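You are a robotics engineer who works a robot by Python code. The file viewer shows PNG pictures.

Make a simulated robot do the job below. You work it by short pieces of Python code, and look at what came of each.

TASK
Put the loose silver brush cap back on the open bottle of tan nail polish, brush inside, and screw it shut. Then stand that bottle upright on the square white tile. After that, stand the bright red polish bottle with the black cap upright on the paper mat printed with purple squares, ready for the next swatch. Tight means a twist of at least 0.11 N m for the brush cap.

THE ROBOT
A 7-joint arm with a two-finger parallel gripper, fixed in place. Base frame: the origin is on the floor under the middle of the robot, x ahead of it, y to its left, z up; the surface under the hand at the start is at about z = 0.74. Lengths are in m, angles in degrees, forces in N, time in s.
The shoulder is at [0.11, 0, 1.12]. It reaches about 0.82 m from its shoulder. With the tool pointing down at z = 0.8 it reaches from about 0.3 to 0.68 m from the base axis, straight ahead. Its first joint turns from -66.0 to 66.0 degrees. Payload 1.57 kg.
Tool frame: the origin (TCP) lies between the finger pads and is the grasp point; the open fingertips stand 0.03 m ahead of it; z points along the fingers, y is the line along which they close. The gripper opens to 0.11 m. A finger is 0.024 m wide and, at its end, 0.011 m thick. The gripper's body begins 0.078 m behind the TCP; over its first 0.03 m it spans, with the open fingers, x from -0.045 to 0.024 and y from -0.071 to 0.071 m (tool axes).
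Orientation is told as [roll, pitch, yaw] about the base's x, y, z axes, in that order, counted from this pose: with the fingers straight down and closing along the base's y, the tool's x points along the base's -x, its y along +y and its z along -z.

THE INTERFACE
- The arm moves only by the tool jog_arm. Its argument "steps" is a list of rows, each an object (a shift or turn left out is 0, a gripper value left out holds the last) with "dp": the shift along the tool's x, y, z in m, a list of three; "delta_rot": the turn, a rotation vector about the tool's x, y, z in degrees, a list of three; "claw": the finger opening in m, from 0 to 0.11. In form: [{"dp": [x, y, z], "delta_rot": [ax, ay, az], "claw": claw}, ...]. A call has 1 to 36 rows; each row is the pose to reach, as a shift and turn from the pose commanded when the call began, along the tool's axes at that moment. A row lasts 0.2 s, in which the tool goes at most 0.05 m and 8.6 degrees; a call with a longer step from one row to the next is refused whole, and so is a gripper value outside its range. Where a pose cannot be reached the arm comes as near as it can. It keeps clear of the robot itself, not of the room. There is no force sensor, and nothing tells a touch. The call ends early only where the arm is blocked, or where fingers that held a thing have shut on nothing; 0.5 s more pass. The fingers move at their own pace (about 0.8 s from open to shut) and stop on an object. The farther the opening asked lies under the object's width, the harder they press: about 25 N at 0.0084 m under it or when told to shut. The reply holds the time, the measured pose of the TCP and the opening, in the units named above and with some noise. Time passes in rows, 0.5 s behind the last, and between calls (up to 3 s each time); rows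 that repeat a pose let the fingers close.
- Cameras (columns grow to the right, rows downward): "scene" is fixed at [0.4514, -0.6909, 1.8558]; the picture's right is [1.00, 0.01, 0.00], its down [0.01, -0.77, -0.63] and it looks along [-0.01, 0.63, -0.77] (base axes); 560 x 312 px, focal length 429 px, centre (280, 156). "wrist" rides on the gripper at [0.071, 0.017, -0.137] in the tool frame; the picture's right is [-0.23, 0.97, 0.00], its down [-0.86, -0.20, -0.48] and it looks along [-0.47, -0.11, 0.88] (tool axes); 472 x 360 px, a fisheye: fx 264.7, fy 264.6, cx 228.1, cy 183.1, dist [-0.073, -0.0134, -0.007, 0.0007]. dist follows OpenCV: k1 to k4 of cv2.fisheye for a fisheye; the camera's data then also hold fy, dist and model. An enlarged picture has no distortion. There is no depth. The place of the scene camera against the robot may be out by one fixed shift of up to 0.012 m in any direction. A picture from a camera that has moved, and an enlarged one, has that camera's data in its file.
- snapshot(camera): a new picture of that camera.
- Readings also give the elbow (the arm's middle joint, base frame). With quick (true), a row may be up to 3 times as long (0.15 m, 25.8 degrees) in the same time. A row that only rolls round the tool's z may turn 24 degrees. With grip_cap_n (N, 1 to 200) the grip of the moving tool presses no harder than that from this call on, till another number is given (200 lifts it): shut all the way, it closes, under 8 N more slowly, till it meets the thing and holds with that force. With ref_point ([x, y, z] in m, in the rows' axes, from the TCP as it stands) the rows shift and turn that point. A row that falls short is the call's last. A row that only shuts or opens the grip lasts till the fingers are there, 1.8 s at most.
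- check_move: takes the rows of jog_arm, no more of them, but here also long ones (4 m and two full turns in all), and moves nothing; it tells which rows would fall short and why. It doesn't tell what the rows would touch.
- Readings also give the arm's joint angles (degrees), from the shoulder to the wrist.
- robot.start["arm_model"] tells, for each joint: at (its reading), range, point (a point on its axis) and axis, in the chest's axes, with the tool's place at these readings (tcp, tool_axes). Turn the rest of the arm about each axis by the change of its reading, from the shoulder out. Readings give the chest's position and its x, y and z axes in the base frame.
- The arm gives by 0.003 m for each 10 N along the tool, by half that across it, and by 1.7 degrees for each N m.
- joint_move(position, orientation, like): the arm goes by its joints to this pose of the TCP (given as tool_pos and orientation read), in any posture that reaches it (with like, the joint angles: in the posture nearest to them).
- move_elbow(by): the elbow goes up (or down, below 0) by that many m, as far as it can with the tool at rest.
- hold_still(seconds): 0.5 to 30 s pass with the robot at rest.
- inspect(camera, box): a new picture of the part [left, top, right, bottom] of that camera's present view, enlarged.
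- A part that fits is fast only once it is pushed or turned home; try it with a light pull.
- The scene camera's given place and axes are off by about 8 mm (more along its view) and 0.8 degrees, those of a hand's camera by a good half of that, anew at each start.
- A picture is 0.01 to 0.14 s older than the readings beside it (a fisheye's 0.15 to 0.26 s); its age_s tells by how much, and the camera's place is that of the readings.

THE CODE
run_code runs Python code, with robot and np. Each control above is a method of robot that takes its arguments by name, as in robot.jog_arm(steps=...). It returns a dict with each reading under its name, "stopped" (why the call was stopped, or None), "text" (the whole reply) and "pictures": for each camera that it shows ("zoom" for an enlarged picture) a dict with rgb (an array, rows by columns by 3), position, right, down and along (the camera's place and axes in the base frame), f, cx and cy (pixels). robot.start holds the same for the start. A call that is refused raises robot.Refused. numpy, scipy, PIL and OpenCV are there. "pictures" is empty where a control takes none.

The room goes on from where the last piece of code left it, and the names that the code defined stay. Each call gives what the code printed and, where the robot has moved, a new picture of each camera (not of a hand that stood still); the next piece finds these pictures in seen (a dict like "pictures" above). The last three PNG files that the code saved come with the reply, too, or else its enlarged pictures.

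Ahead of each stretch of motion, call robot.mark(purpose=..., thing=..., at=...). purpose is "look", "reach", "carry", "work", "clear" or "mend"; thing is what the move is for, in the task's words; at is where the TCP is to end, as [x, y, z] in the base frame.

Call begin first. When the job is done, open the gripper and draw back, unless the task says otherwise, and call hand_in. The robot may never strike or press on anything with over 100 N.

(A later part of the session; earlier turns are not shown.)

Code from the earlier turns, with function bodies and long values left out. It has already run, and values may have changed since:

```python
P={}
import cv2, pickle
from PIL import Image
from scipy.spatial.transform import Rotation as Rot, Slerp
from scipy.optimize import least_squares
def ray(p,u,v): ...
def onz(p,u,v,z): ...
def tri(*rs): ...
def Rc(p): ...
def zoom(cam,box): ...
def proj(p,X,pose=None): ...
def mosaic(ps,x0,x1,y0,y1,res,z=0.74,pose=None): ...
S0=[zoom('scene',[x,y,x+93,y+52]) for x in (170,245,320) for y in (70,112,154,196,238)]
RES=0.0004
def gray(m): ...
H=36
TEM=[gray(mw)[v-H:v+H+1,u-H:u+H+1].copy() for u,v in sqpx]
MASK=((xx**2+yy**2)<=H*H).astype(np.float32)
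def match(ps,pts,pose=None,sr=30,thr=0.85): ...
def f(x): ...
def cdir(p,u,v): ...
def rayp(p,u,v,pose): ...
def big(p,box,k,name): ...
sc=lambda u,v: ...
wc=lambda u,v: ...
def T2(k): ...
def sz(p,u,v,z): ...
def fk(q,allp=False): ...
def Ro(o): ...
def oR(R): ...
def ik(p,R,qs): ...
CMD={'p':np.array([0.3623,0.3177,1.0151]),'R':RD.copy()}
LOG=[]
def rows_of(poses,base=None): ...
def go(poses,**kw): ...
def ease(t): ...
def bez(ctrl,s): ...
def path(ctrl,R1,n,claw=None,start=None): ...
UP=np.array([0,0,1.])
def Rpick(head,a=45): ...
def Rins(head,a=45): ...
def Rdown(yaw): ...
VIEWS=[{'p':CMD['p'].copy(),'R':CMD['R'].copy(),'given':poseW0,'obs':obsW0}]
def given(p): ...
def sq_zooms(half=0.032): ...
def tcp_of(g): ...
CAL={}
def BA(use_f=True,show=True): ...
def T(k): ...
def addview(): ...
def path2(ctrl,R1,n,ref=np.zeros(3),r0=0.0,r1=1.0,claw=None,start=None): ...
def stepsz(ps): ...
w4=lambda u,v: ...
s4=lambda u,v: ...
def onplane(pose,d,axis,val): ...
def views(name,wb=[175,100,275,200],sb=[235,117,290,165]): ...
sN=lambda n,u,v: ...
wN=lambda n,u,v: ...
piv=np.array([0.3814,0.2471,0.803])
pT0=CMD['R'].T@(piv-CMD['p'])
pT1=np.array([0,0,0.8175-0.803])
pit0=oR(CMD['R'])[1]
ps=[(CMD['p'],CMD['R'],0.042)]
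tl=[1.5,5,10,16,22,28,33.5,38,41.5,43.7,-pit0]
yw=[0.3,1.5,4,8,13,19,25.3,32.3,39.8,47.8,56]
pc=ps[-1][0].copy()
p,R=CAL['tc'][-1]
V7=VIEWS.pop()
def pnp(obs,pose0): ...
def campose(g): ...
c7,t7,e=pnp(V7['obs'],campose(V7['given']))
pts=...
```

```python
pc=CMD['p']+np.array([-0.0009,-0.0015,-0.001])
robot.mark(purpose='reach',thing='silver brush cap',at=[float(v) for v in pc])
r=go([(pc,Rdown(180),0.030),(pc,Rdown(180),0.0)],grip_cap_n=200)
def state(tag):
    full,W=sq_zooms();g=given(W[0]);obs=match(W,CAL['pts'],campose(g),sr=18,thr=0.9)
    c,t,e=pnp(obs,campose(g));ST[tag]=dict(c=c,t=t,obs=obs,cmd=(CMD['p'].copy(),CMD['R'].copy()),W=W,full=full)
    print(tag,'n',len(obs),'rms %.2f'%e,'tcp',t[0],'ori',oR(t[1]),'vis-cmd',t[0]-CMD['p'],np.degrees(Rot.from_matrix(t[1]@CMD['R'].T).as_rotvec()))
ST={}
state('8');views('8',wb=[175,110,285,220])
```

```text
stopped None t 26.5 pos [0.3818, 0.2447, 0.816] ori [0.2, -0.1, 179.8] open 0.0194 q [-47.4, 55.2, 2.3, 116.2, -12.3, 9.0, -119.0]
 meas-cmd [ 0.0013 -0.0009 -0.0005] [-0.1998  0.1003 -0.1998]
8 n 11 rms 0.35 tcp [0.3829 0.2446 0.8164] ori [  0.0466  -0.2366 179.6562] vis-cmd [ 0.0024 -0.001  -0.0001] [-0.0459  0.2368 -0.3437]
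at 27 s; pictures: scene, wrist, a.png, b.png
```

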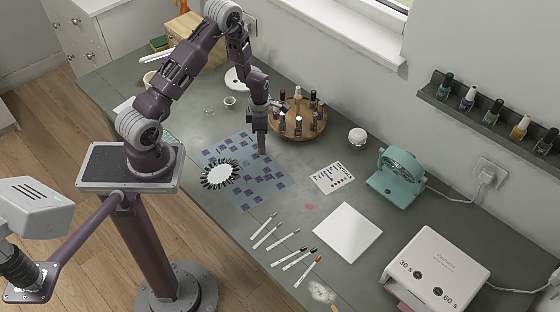

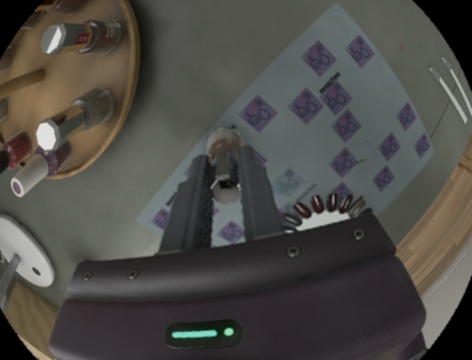

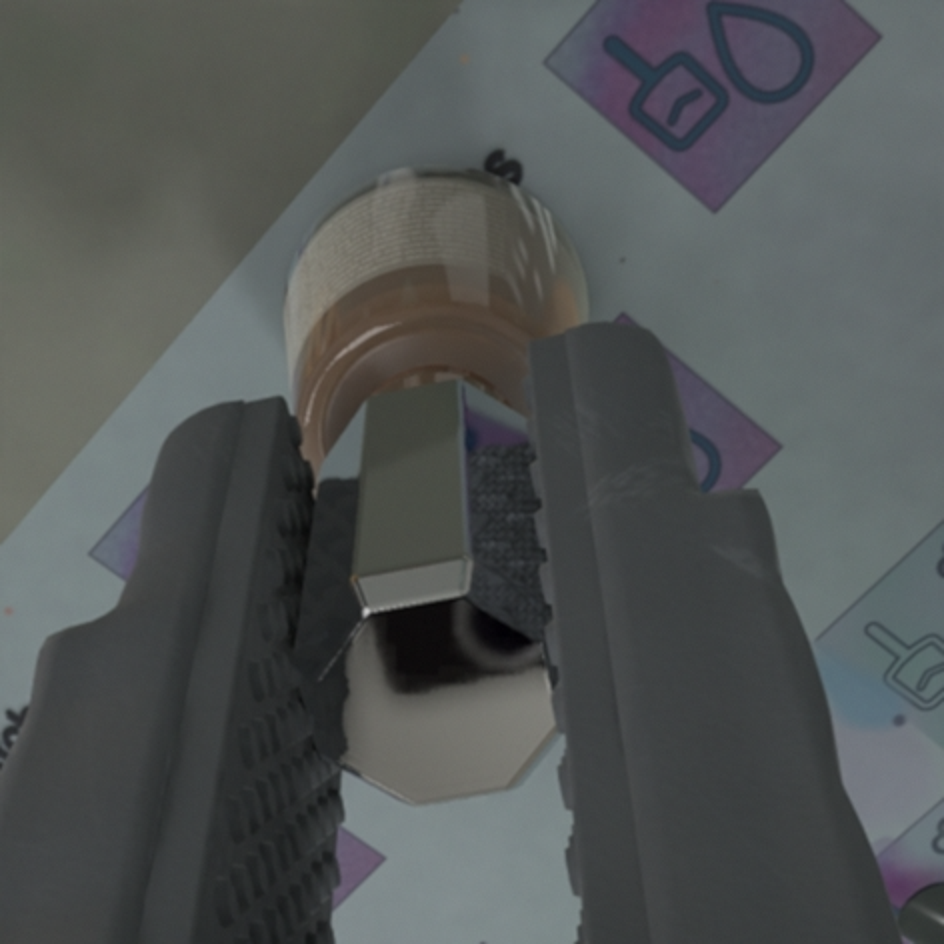

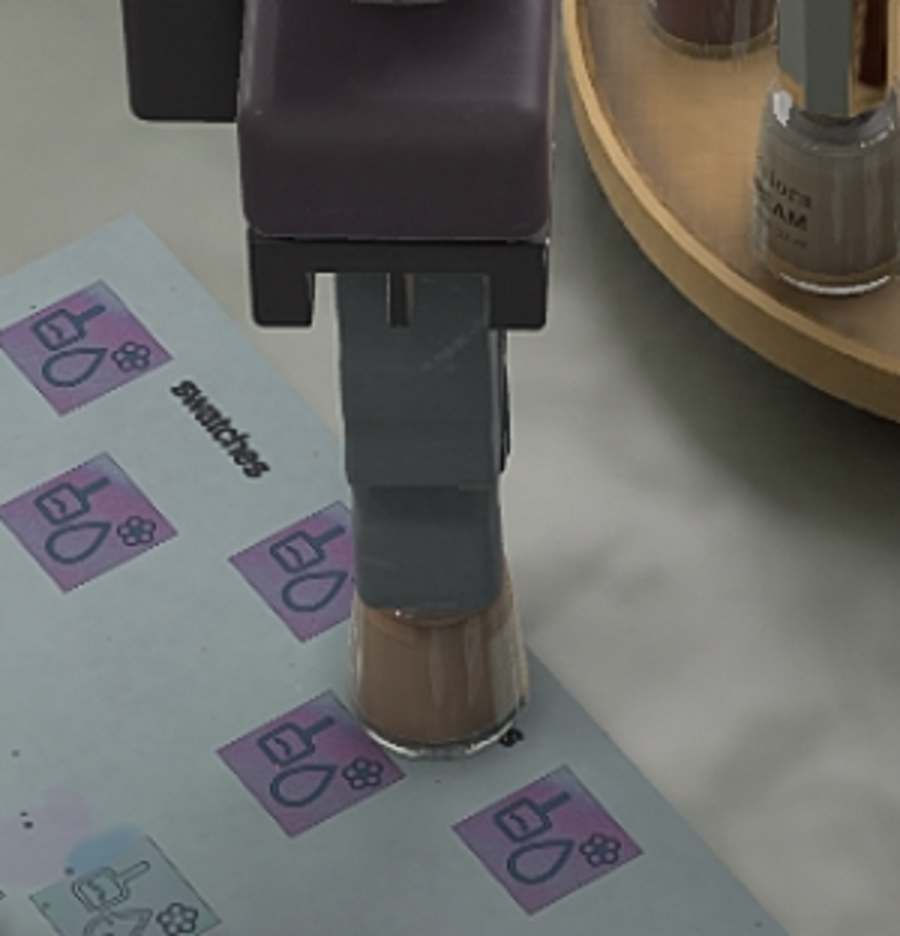

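```python
ch=(CAL['ht'],CAL['hR'])
a,b=onplane(ch,wN('8',416,604),2,-0.0047),onplane(ch,wN('8',462,795),2,-0.0047);print(a,b,(a+b)/2,onplane(ch,wN('8',414,387),2,0.0326))
ecc=np.array([-0.0007,0,0]);axis=CMD['p']+CMD['R']@ecc+np.array([0.0012,-0.0003,0]);z0=CMD['p'][2];print(axis)
ps=[(axis-Rdown(180)@ecc-0.002*UP,Rdown(179))]
n=22
for i in range(1,n+1):
    s=ease(i/n);y=179-269*s;ps.append((axis-Rdown(y)@ecc-(0.003+0.0028*s)*UP,Rdown(y)))
print(stepsz(ps),robot.check_move(steps=rows_of(ps))['text'])
robot.mark(purpose='work',thing='silver brush cap',at=[float(v) for v in ps[-1][0]])
try:
    r=go(ps);state('9');views('9',wb=[175,110,285,220])
except robot.Refused as e: print('refused',e)
```

```text
[ 0.0071  0.0003 -0.0047] [-0.0094 -0.0001 -0.0047] [-0.0011  0.0001 -0.0047] [0.0085 0.0001 0.0326]
[0.381  0.2453 0.8165]
(np.float64(0.0023515952032609594), np.float64(19.141345747756876)) every row is in reach
stopped None t 31.5 pos [0.3827, 0.2463, 0.8131] ori [0.3, 0.1, -89.9] open 0.0194 q [-58.4, 58.7, -15.4, 106.5, 40.7, 20.1, 101.3]
 meas-cmd [0.0017 0.0003 0.0024] [ 0.1003 -0.2999  0.0997]
9 n 7 rms 0.32 tcp [0.3828 0.2458 0.8139] ori [  0.0901   0.2302 -89.2768] vis-cmd [ 0.0018 -0.0002  0.0032] [ 0.2307 -0.0886  0.723 ]
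at 31 s; pictures: scene, wrist, a.png, b.png
```

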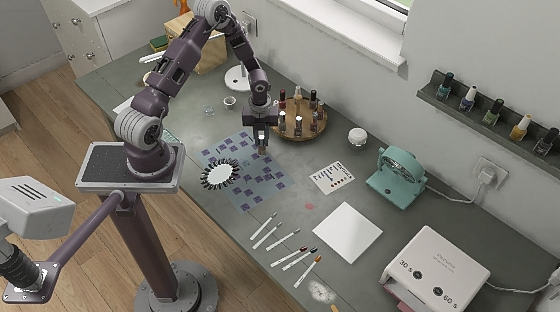

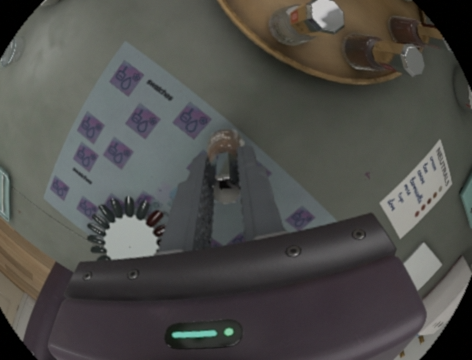

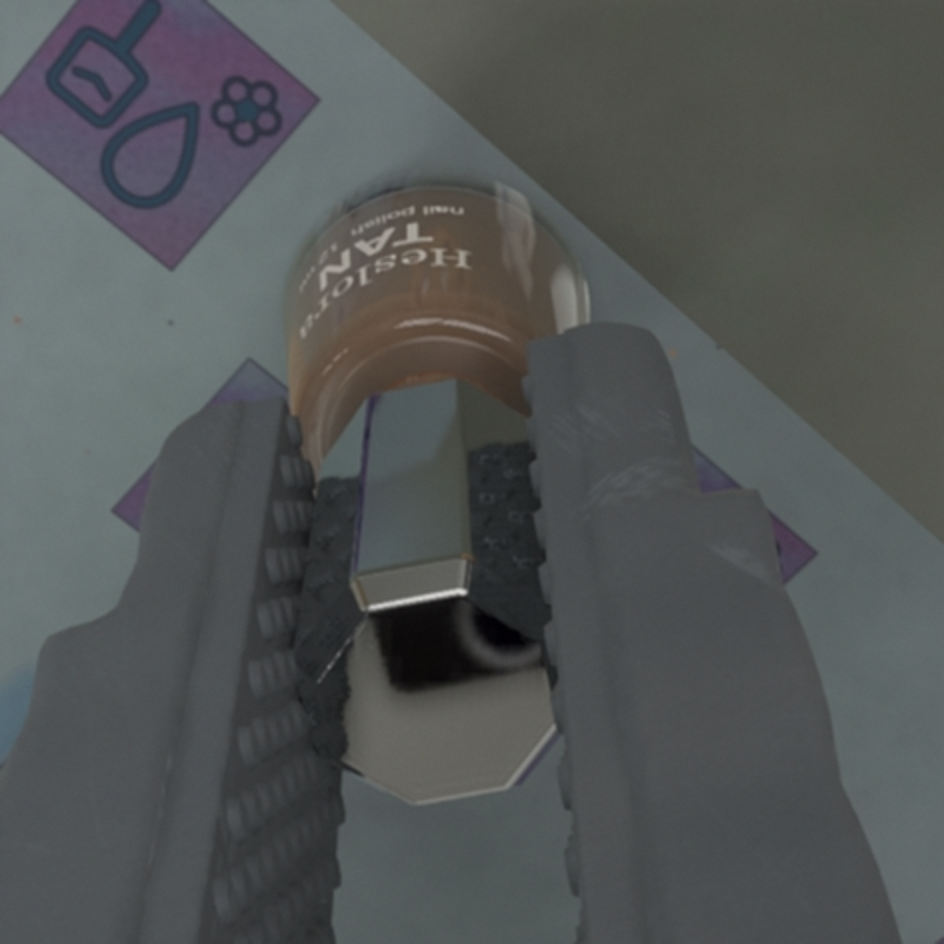

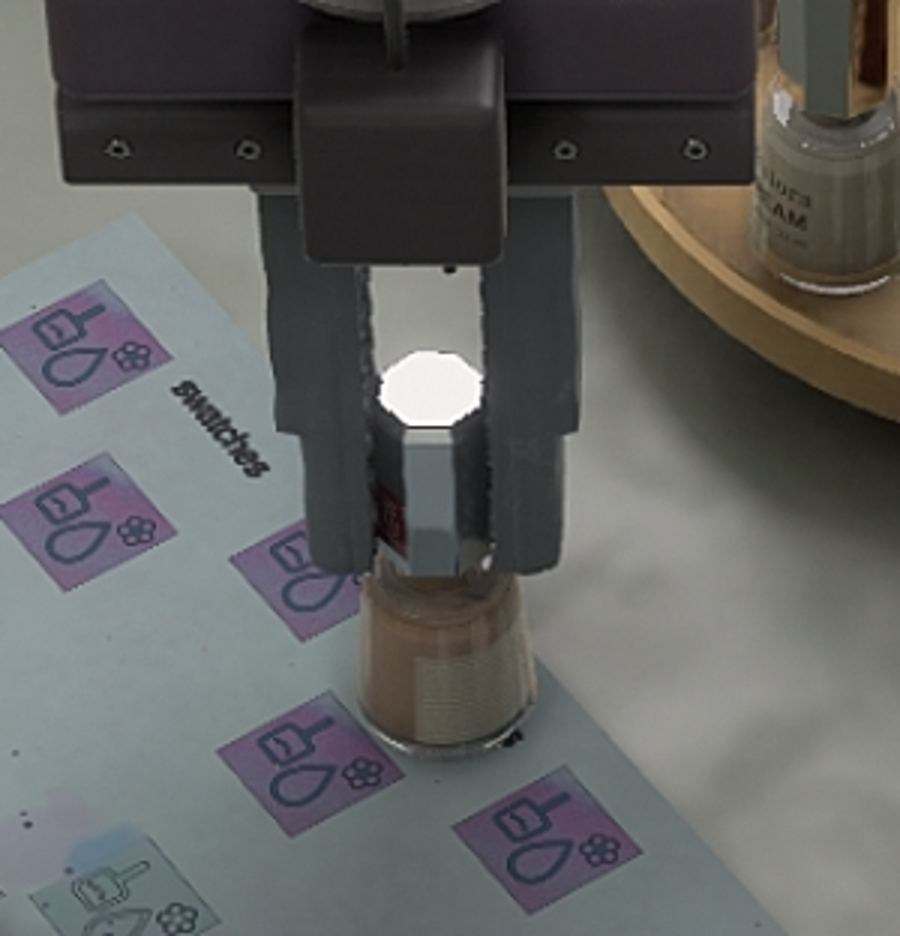

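```python
p0=CMD['p'].copy();p1=np.r_[p0[:2]+[0.0005,0],0.8048]
ps=path([p1],Rdown(-90),4)
ps+=path([p1],Rdown(-120),9,start=(p1,Rdown(-90)))
robot.mark(purpose='work',thing='silver brush cap',at=[float(v) for v in p1])
r=go(ps);state('10');views('10',wb=[175,110,285,220])
```

```text
stopped None t 34.3 pos [0.3825, 0.2461, 0.8129] ori [-0.1, 0.3, -120.1] open 0.0194 q [-57.9, 58.7, -14.8, 106.3, 39.9, 20.1, 132.1]
 meas-cmd [0.001  0.0001 0.0081] [ 0.3098 -0.0637 -0.0997]
10 n 10 rms 0.34 tcp [0.3835 0.2458 0.8141] ori [  -0.0457    0.3066 -119.4107] vis-cmd [ 0.002  -0.0002  0.0093] [ 0.2889 -0.1122  0.5894]
at 34 s; pictures: scene, wrist, a.png, b.png
```

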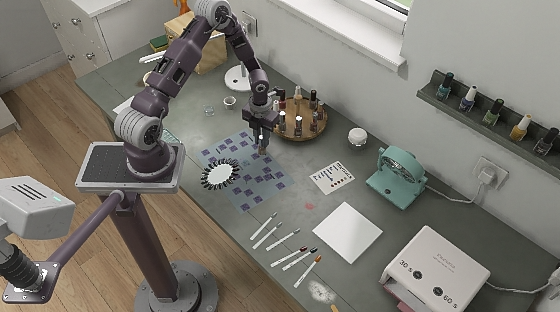

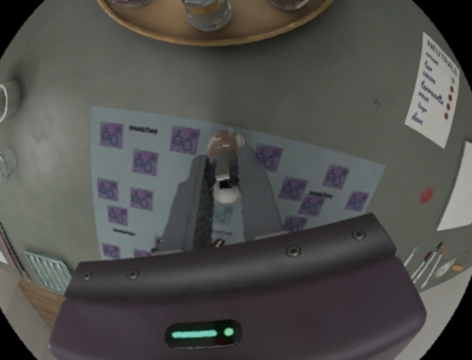

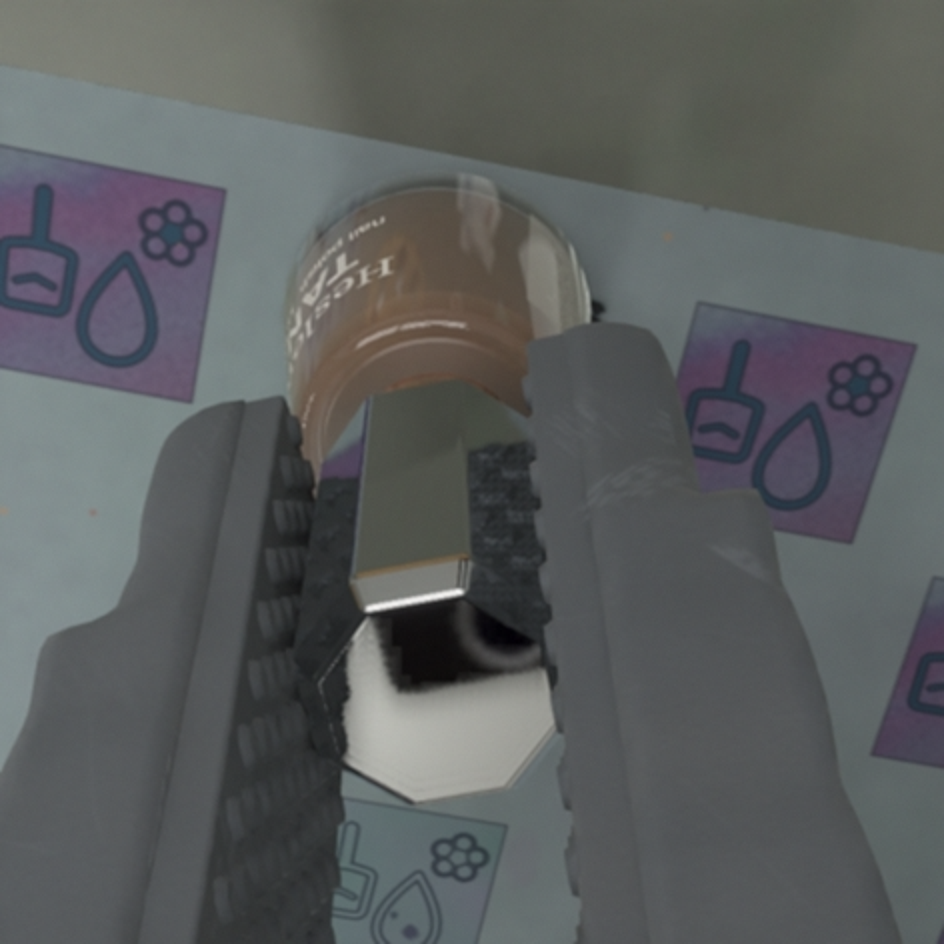

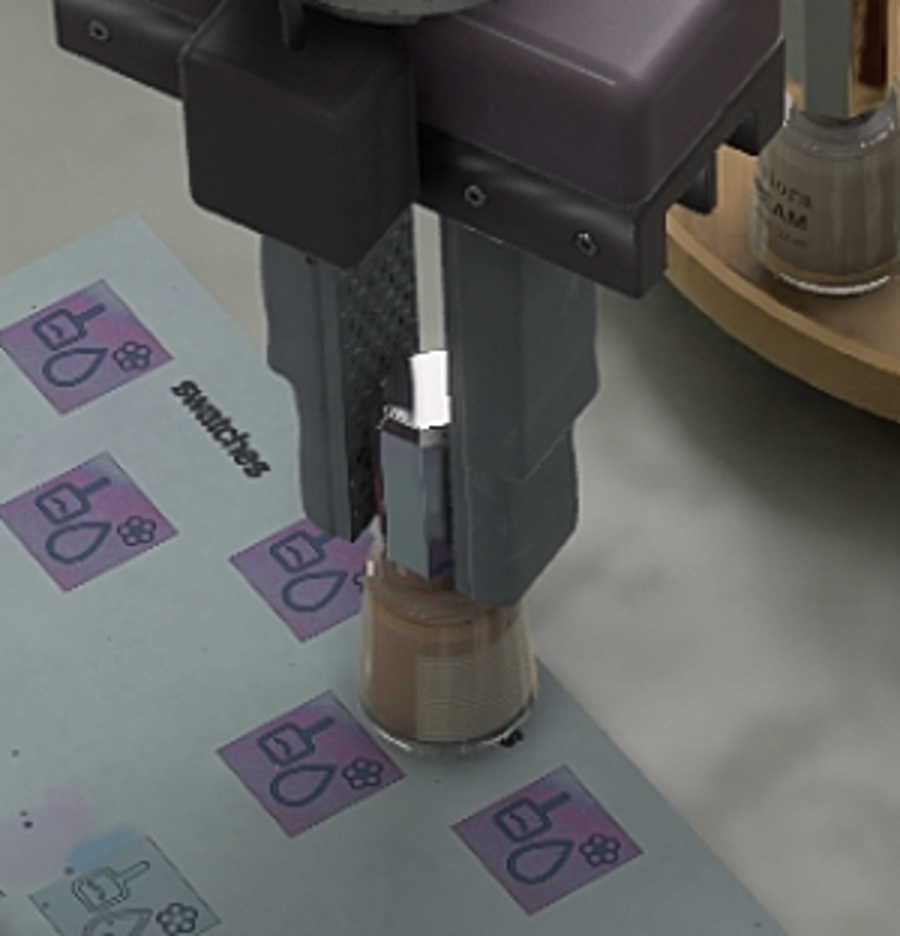

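```python
p1=CMD['p']-0.0002*UP
ps=path([p1],Rdown(-156),9)
print(robot.check_move(steps=rows_of(ps))['text'])
robot.mark(purpose='work',thing='silver brush cap',at=[float(v) for v in p1])
r=go(ps);state('11');views('11',wb=[175,110,285,220])
```

```text
every row is in reach
stopped None t 36.5 pos [0.3827, 0.2461, 0.8126] ori [-0.1, 0.1, -155.7] open 0.0194 q [-62.5, 60.8, -23.2, 104.5, 52.2, 25.8, 157.4]
 meas-cmd [0.0012 0.0001 0.008 ] [ 0.1322 -0.0503  0.3001]
11 n 9 rms 0.32 tcp [0.3842 0.2454 0.8135] ori [  -0.2776    0.0798 -155.7116] vis-cmd [ 0.0027 -0.0006  0.0089] [0.286  0.0408 0.2886]
at 36 s; pictures: scene, wrist, a.png, b.png
```

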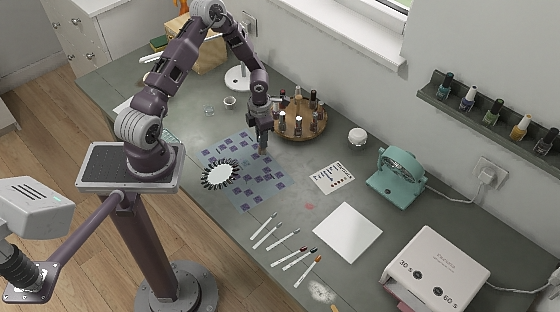

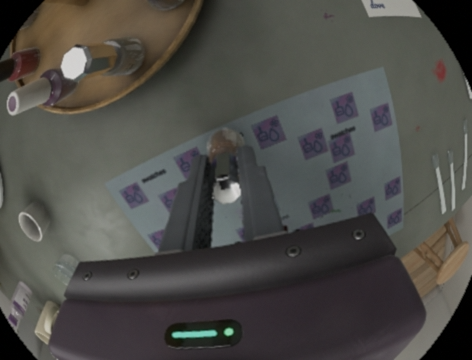

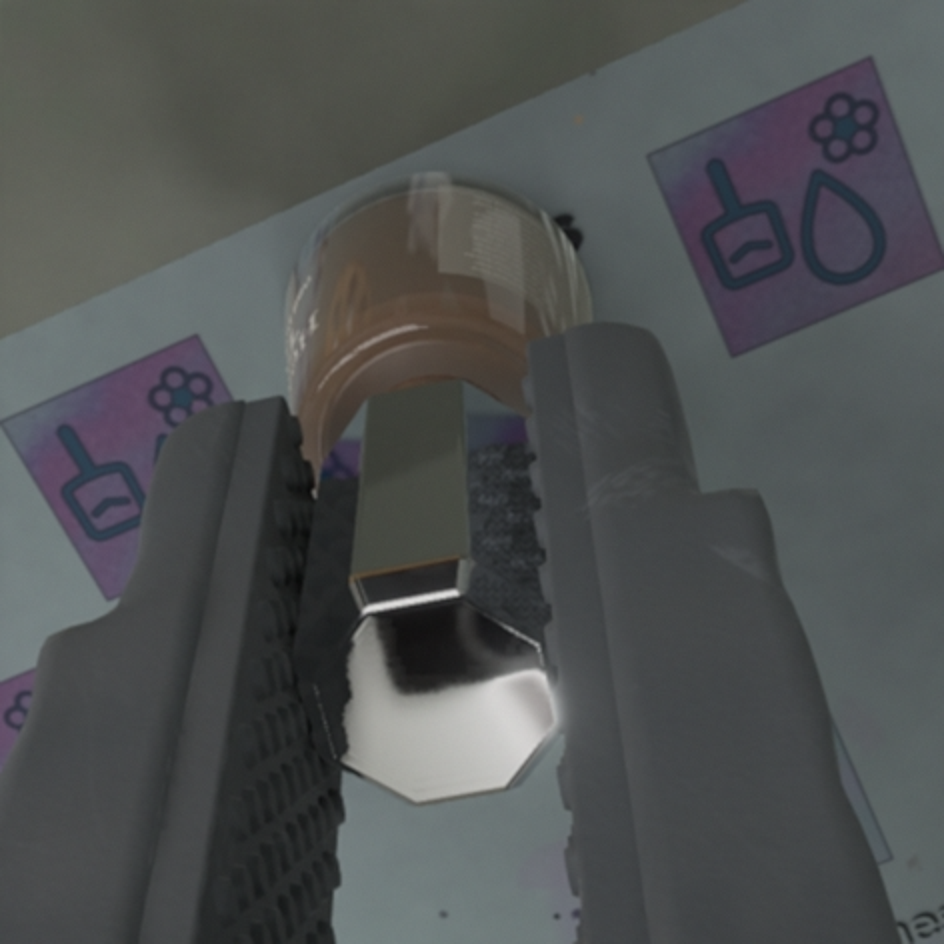

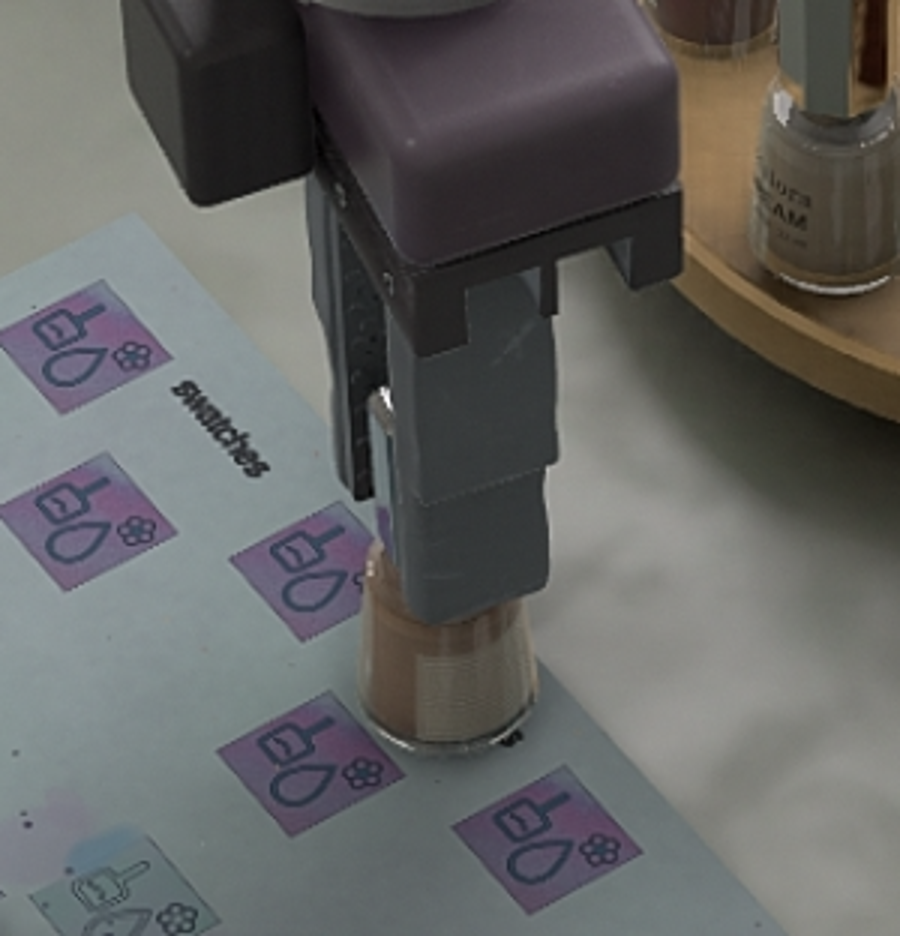

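```python
pc=np.array([0.3820,0.2461,0.8133])
ps=path([pc],Rdown(-156),3)+[(pc,Rdown(-156),0.036)]
n=17
for i in range(1,n+1): ps.append((pc,Rdown(-156+224.5*ease(i/n)),0.036))
ps.append((pc,Rdown(69),0.032))
print(stepsz(ps),robot.check_move(steps=rows_of(ps))['text'])
robot.mark(purpose='reach',thing='silver brush cap',at=[float(v) for v in pc])
r=go(ps);state('12');views('12',wb=[175,110,285,220])
```

```text
(np.float64(0.004357464859296023), np.float64(20.714246699511285)) would fall short: row 17, 18, 19, 20, 21, 22 (row 17: joint 1, 7 at its end (1 is at the shoulder); short by 0.002 m and 146.0 degrees; another posture of the arm reaches the last pose)
stopped None t 41.6 pos [0.3833, 0.2459, 0.8134] ori [0.0, 0.0, 69.3] open 0.0324 q [-44.4, 55.2, 4.1, 121.1, -43.3, 5.2, 20.6]
 meas-cmd [ 0.0013 -0.0002  0.0001] [0.  0.  0.3]
12 n 16 rms 0.46 tcp [0.3829 0.2454 0.8121] ori [-0.2547  0.0453 69.0455] vis-cmd [ 0.0009 -0.0007 -0.0012] [-0.1335 -0.2216  0.0456]
at 42 s; pictures: scene, wrist, a.png, b.png
```

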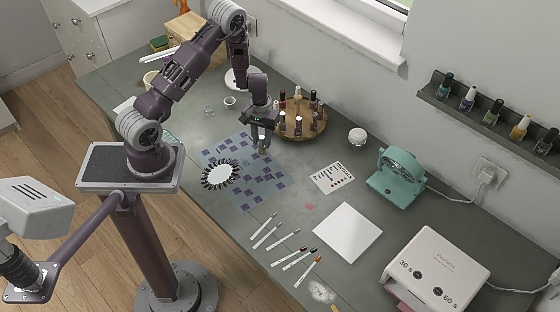

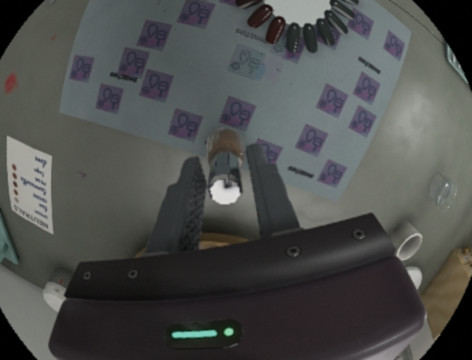

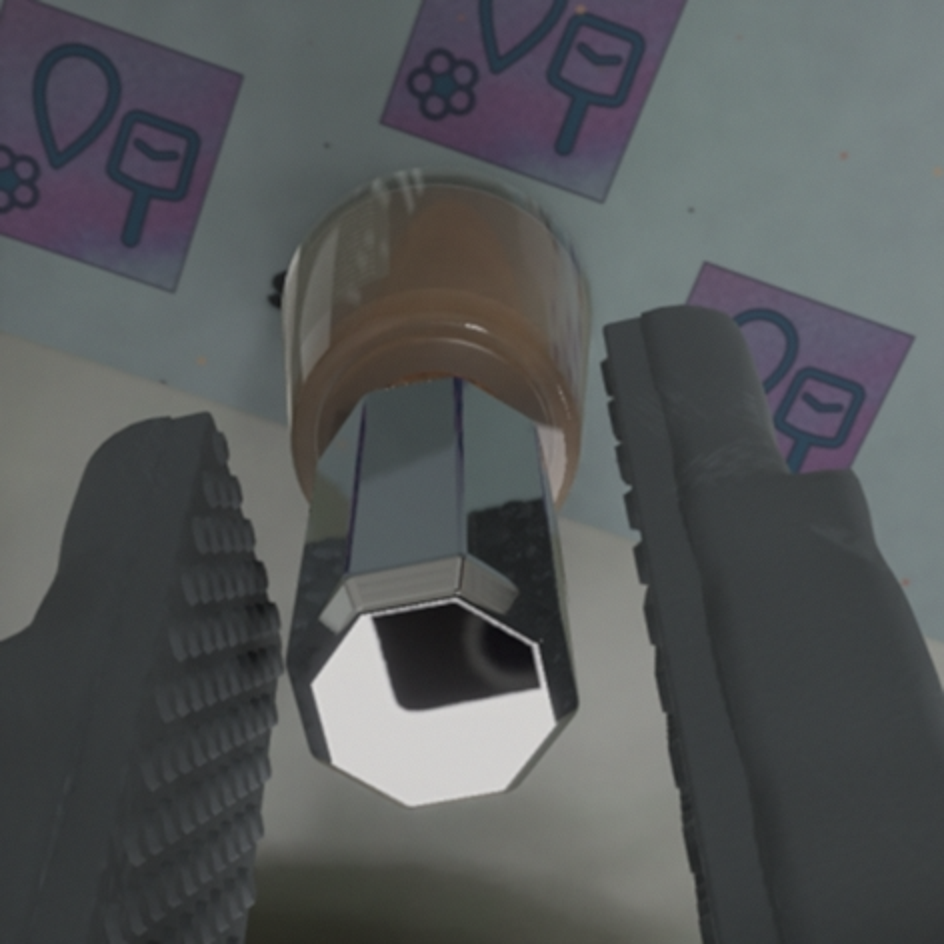

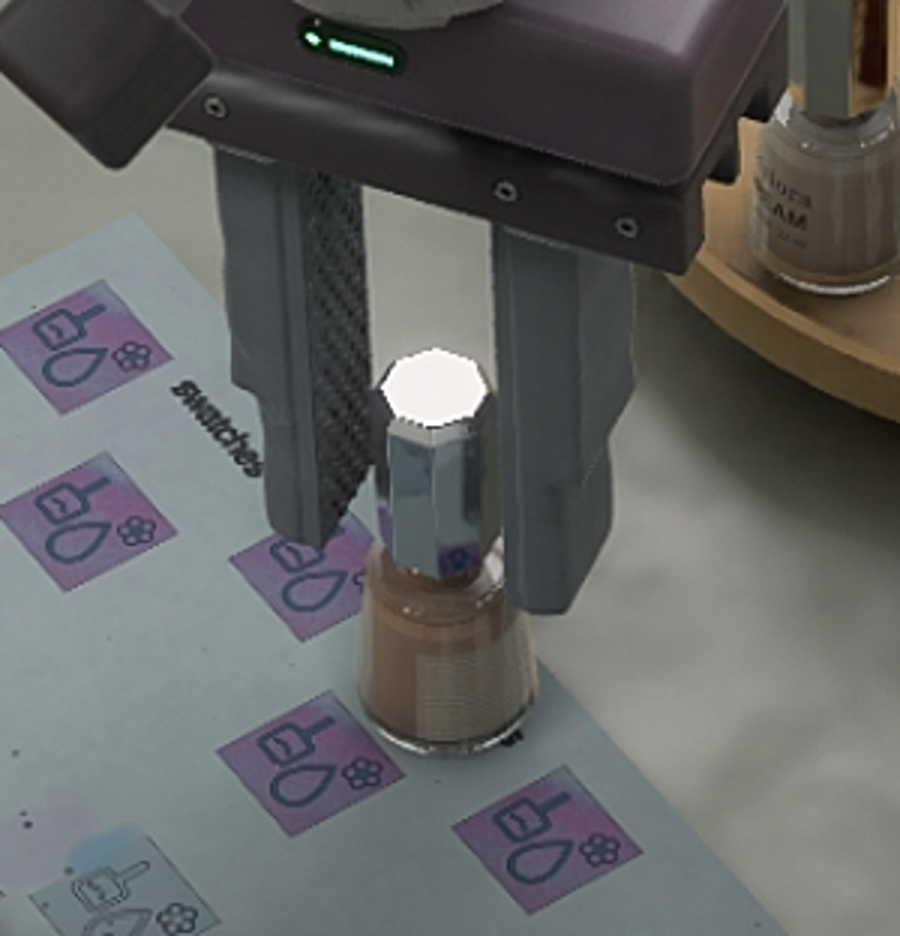

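```python
print('cap top',onplane(CAL['pS'],sN('12',433.5,387),1,0.2462))
pc=CMD['p'].copy();ecc=np.array([-0.0006,0,0]);axis=pc+CMD['R']@ecc
ps=[(pc,Rdown(69),0.0)]+path([pc-0.0092*UP],Rdown(69),4)
n=16
for i in range(1,n+1):
    s=ease(i/n);y=69-135*s;ps.append((axis-Rdown(y)@ecc-(0.0092+0.001*s)*UP,Rdown(y)))
robot.mark(purpose='work',thing='silver brush cap',at=[float(v) for v in ps[-1][0]])
r=go(ps);state('13');views('13',wb=[175,110,285,220])
```

```text
cap top [0.3829 0.2462 0.8183]
stopped None t 46.4 pos [0.3834, 0.2473, 0.8111] ori [0.2, -0.6, -66.1] open 0.0193 q [-53.0, 57.5, -5.2, 109.9, 17.0, 13.4, 99.7]
 meas-cmd [0.0014 0.0001 0.008 ] [-0.4672 -0.4263 -0.099 ]
13 n 9 rms 0.29 tcp [0.3837 0.2463 0.8105] ori [ -0.2502  -0.0547 -65.4794] vis-cmd [ 0.0017 -0.001   0.0074] [-0.1527  0.2056  0.5205]
at 46 s; pictures: scene, wrist, a.png, b.png
```

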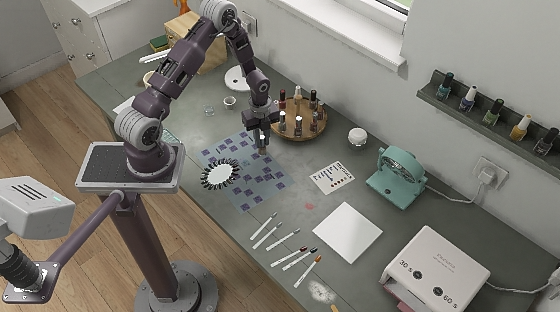

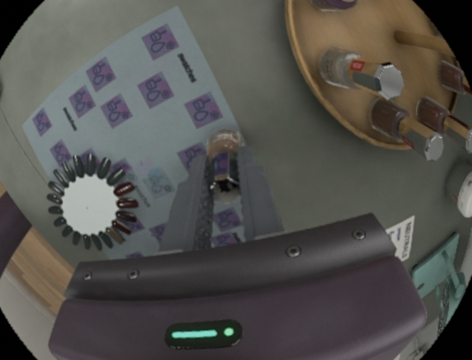

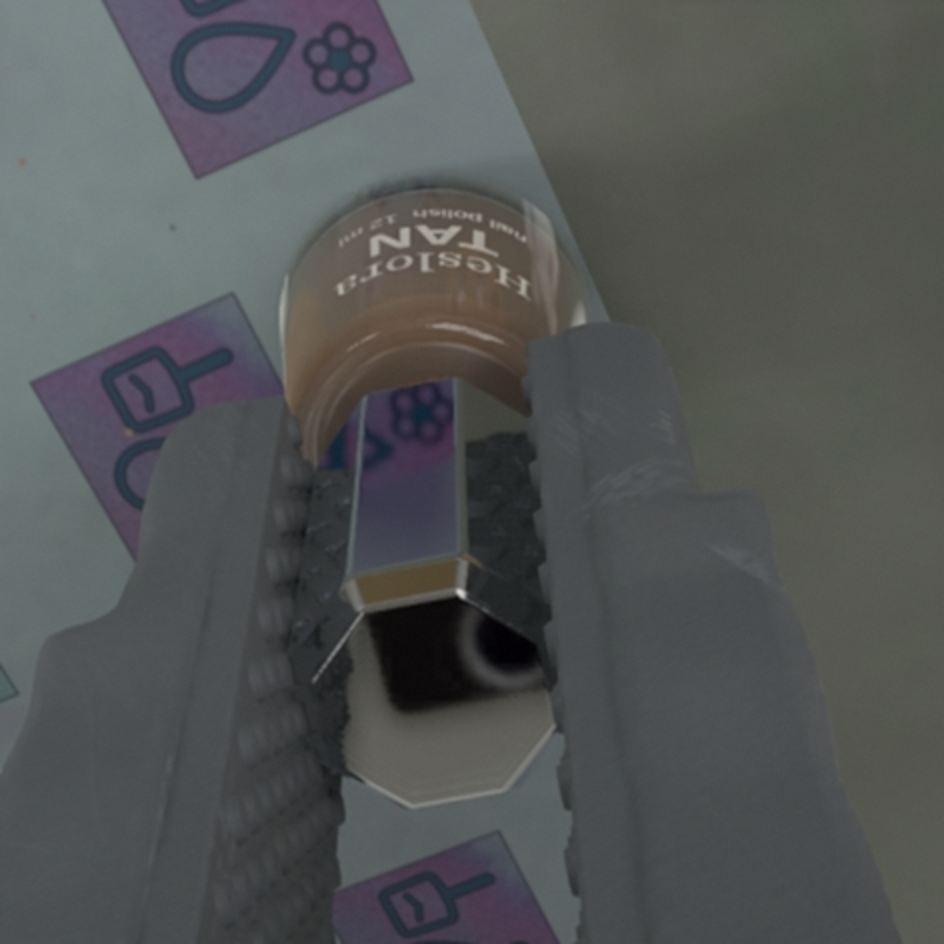

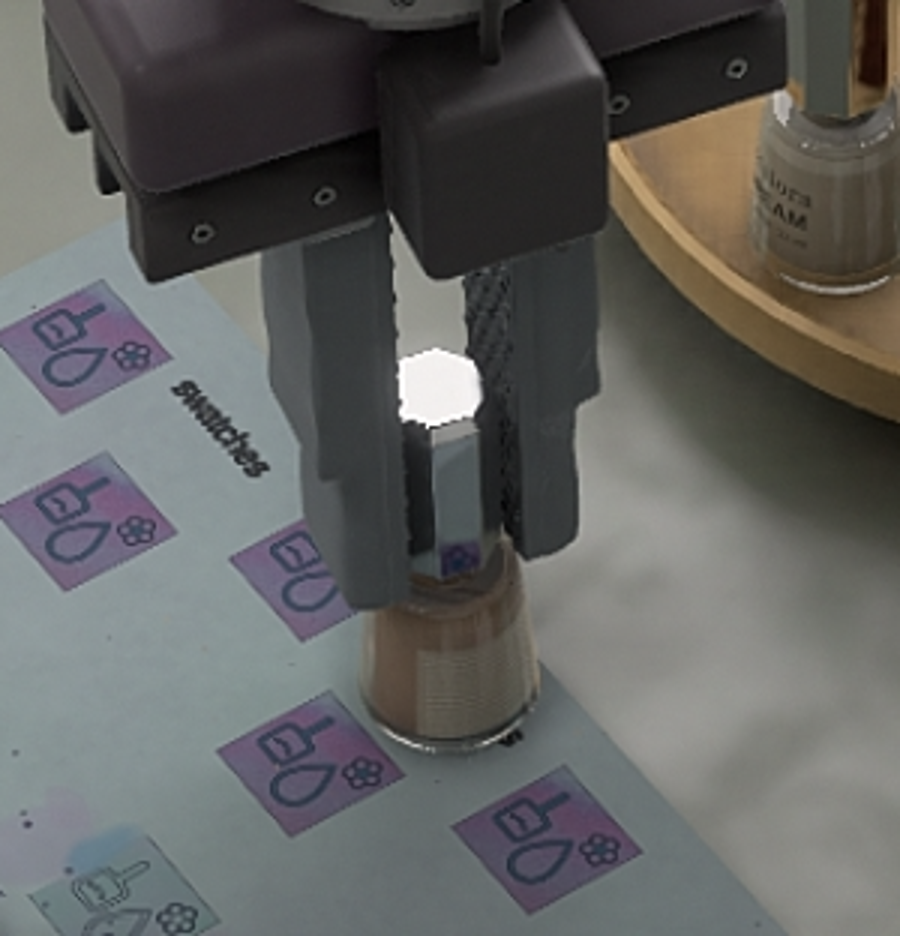

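```python
print('cap top',onplane(CAL['pS'],sN('13',435,387),1,0.2470))
axis=CMD['p']+CMD['R']@ecc+np.array([0.0004,0,0])
n=12;ps=[]
for i in range(1,n+1):
    s=ease(i/n);y=-66-75*s;ps.append((axis-Rdown(y)@ecc-(0.001+0.0007*s)*UP,Rdown(y)))
print(robot.check_move(steps=rows_of(ps))['text'])
robot.mark(purpose='work',thing='silver brush cap',at=[float(v) for v in ps[-1][0]])
r=go(ps);state('14');views('14',wb=[175,110,285,220])
```

```text
cap top [0.3831 0.247  0.8174]
every row is in reach
stopped None t 49.2 pos [0.3844, 0.246, 0.8104] ori [-0.1, 0.3, -140.8] open 0.0193 q [-60.6, 60.5, -19.7, 104.6, 47.9, 23.2, 145.9]
 meas-cmd [ 0.0013 -0.001   0.009 ] [ 0.2668 -0.1697  0.2003]
Traceback (most recent call last):
  File "code31", line 9, in <module>
    r=go(ps);state('14');views('14',wb=[175,110,285,220])
             ~~~~~^^^^^^
  File "code25", line 7, in state
    c,t,e=pnp(obs,campose(g));ST[tag]=dict(c=c,t=t,obs=obs,cmd=(CMD['p'].copy(),CMD['R'].copy()),W=W,full=full)
          ~~~^^^^^^^^^^^^^^^^
  File "code24", line 7, in pnp
    s=least_squares(f,np.zeros(6),x_scale=1e-3);o,Rm=pose0[0]+s.x[:3],Rot.from_rotvec(s.x[3:]).as_matrix()@pose0[1]
  File "code24", line 6, in f
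    c=(CAL['pts'][ks]-pose0[0]-x[:3])@(Rot.from_rotvec(x[3:]).as_matrix()@pose0[1]);return np.r_[(w*(c-d*np.linalg.norm(c,axis=1)[:,None])/1e-4).ravel(),x[:3]/0.005,x[3:]/0.02]
                                                                                                     ~^~~~~~~~~~~~~~~~~~~~~~~~~~~~~~~~~~~
ValueError: operands could not be broadcast together with shapes (0,3) (0,0)
at 49 s; pictures: scene, wrist, 401_zoom.png, 402_zoom.png, 403_zoom.png
```

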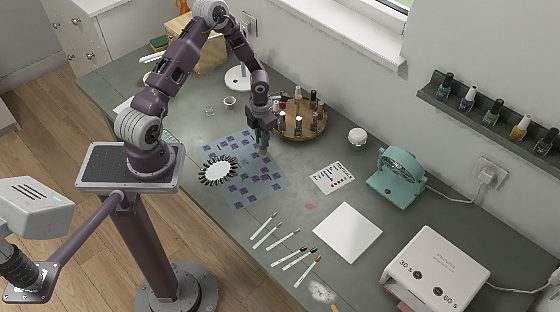

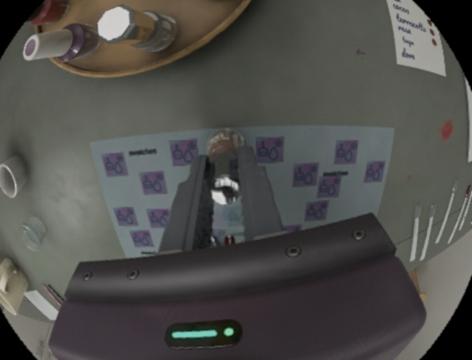

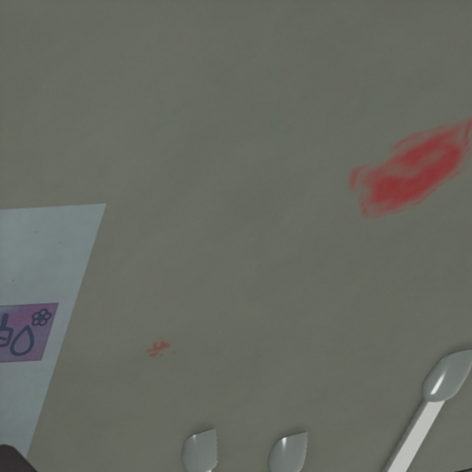

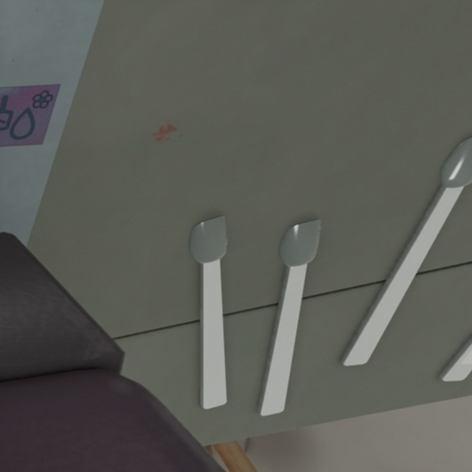

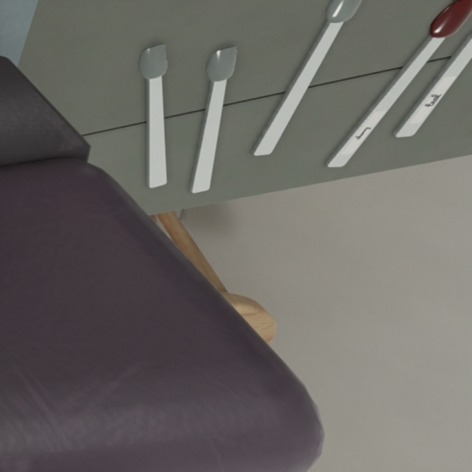

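```python
S1=[zoom('scene',[x,y,x+93,y+52]) for x in (170,245) for y in (112,154,196)]
m0,_,_=mosaic(S0,0.1,0.55,-0.05,0.40,0.0005,CAL['z'],CAL['pS']);m1,Xm,_=mosaic(S1,0.1,0.55,-0.05,0.40,0.0005,CAL['z'],CAL['pS'])
views('14',wb=[175,110,285,220])
Image.fromarray(((m0.astype(int)+2*m1.astype(int))//3).astype(np.uint8)).save('c.png')
```

```text
at 49 s; pictures: a.png, b.png, c.png
```

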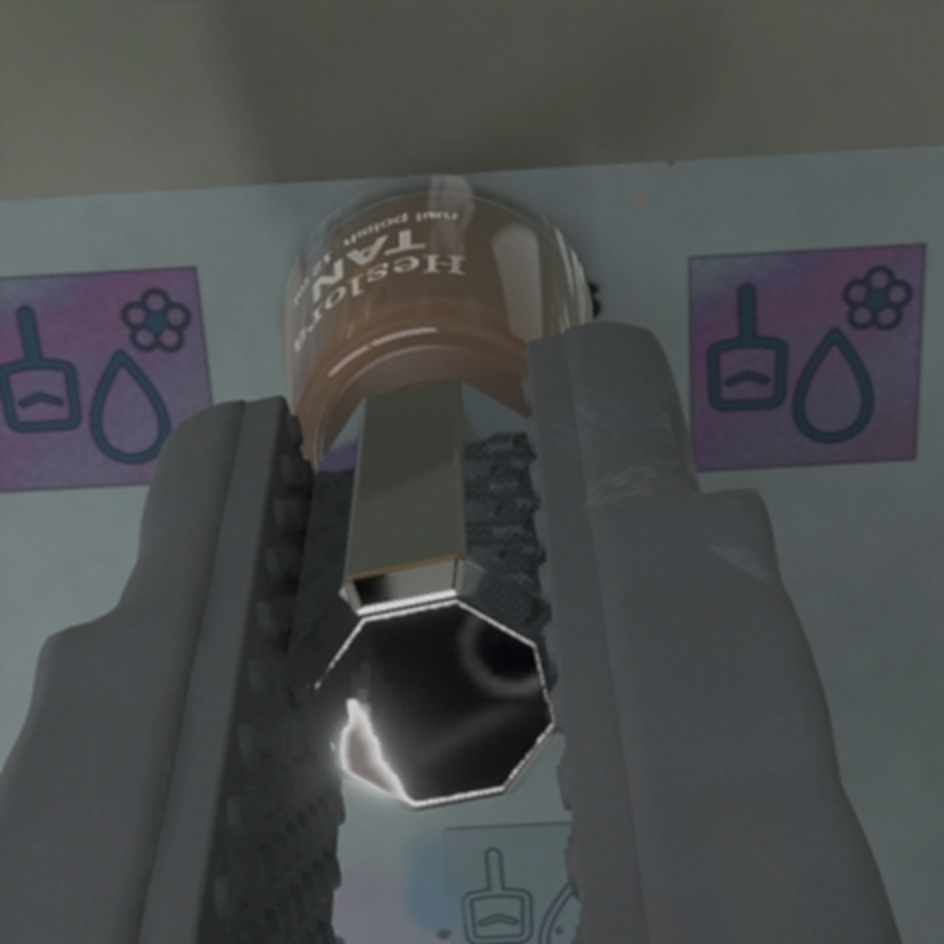

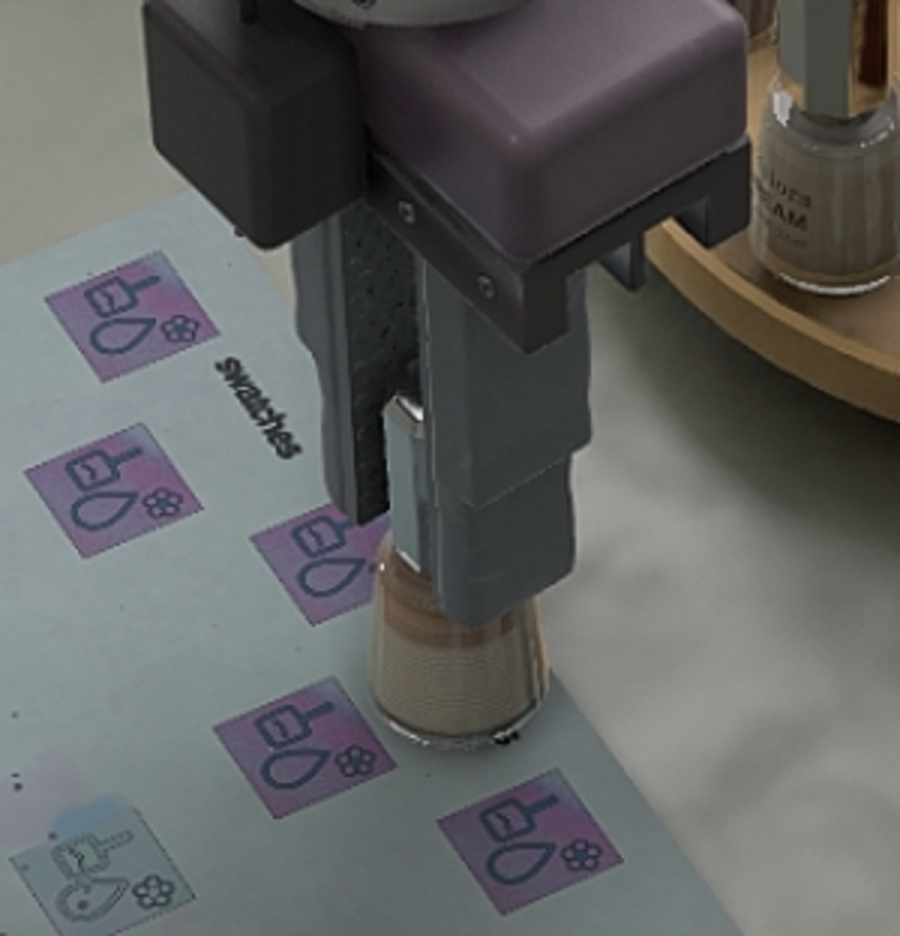

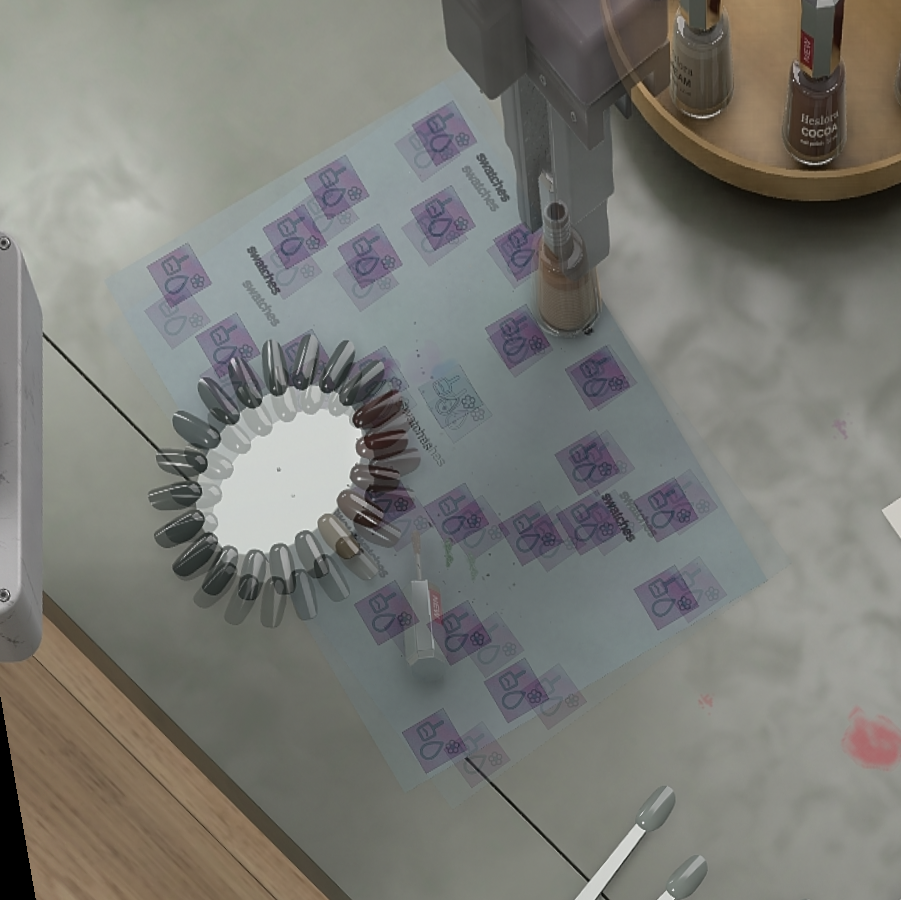

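```python
for p_,R_,r_ in LOG[-7:]:
    f_=fk(np.array(r_['joint angles']));print('fk-cmd',f_[0]-p_,np.degrees(Rot.from_matrix(f_[1]@R_.T).as_rotvec()),'meas-cmd',np.array(r_['tool_pos'])-p_)
sift=cv2.SIFT_create(contrastThreshold=0.02)
def matpose(S):
    m,X,_=mosaic(S,0.1,0.55,-0.05,0.40,RES,CAL['z'],CAL['pS']);g=gray(m);best=None
    for ang in np.arange(-16,3,2.):
        Rz=Rot.from_euler('z',ang,degrees=True).as_matrix();c0=np.array([0.383,0.247,0]);A=[];B=[];sc_=[]
        for i,pt in enumerate(PTS0):
            q=Rz@(pt-c0)+c0;u=int(round((q[0]-0.1)/RES));v=int(round((0.40-q[1])/RES));n=H+22
            t=cv2.warpAffine(TEM0[i],cv2.getRotationMatrix2D((H,H),ang,1),(2*H+1,2*H+1),borderMode=cv2.BORDER_REPLICATE)
            rr=np.nan_to_num(cv2.matchTemplate(g[v-n:v+n+1,u-n:u+n+1],t,cv2.TM_CCOEFF_NORMED,mask=MASK),posinf=0,neginf=0)
            a,b=np.unravel_index(rr.argmax(),rr.shape);sc_.append(rr.max())
            if rr.max()>0.9: A.append(pt);B.append(X[v-22+a,u-22+b])
        if len(A)>4 and (best is None or np.sum(sc_)>best[0]): best=(np.sum(sc_),np.array(A),np.array(B))
    _,A,B=best;a,b=A-A.mean(0),B-B.mean(0);ang=np.arctan2((a[:,0]*b[:,1]-a[:,1]*b[:,0]).sum(),(a[:,:2]*b[:,:2]).sum())
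    Rz=Rot.from_euler('z',ang).as_matrix();t=B.mean(0)-Rz@A.mean(0)
    print('mat turn %.2f'%np.degrees(ang),'centre shift',Rz@[0.324,0.178,0]+t-[0.324,0.178,0],'n',len(A));return np.degrees(ang),Rz,t
PTS0=CAL['pts'].copy();TEM0=[t.copy() for t in TEM]
def track():
    global TEM
    S=[zoom('scene',[x,y,x+93,y+52]) for x in (170,245) for y in (112,154,196)]
    ang,Rz,t=matpose(S);CAL['pts']=PTS0@Rz.T+t
    TEM=[cv2.warpAffine(x,cv2.getRotationMatrix2D((H,H),ang,1),(2*H+1,2*H+1),borderMode=cv2.BORDER_REPLICATE) for x in TEM0];return S
track();state('14')
p1=CMD['p']-0.0048*UP
ps=path([p1],Rdown(-141),3)+path([p1],Rdown(-149),6,start=(p1,Rdown(-141)))
robot.mark(purpose='work',thing='silver brush cap',at=[float(v) for v in p1])
r=go(ps);track();state('15');views('15',wb=[175,110,285,220])
```

```text
fk-cmd [ 0.0012 -0.0002  0.0008] [-0.1462  0.0984 -0.1281] meas-cmd [ 0.0013 -0.0009 -0.0005]
fk-cmd [ 0.0006 -0.0003  0.0047] [ 0.0688 -0.2666  0.0785] meas-cmd [0.0017 0.0003 0.0024]
fk-cmd [0.0004 0.0005 0.0102] [ 0.2196 -0.0119 -0.1153] meas-cmd [0.001  0.0001 0.0081]
fk-cmd [0.0011 0.0007 0.0102] [ 0.2184 -0.1706  0.1382] meas-cmd [0.0012 0.0001 0.008 ]
fk-cmd [ 0.0002  0.0001 -0.    ] [-0.1506 -0.1335  0.3259] meas-cmd [ 0.0013 -0.0002  0.0001]
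fk-cmd [ 0.0002 -0.0004  0.0085] [-0.4167 -0.3    -0.0717] meas-cmd [0.0014 0.0001 0.008 ]
fk-cmd [0.0005 0.0008 0.01  ] [ 0.2337 -0.2716  0.3197] meas-cmd [ 0.0013 -0.001   0.009 ]
mat turn -5.59 centre shift [-0.006   0.0075  0.    ] n 17
14 n 10 rms 0.44 tcp [0.3851 0.247  0.8101] ori [  -0.3373    0.1841 -140.0797] vis-cmd [ 0.002  -0.0001  0.0087] [0.3774 0.0722 0.9209]
stopped None t 51.1 pos [0.3841, 0.2464, 0.8042] ori [0.1, 0.2, -148.8] open 0.0193 q [-61.3, 61.9, -21.2, 103.8, 50.7, 24.1, 151.6]
 meas-cmd [ 0.001  -0.0006  0.0076] [ 0.0177 -0.2229  0.1998]
mat turn -5.78 centre shift [-0.0062  0.0077  0.    ] n 17
15 n 8 rms 0.37 tcp [0.3851 0.2468 0.8043] ori [  -0.1799    0.0834 -147.9254] vis-cmd [ 0.002  -0.0002  0.0077] [0.1969 0.023  1.0748]
at 51 s; pictures: scene, wrist, a.png, b.png
```

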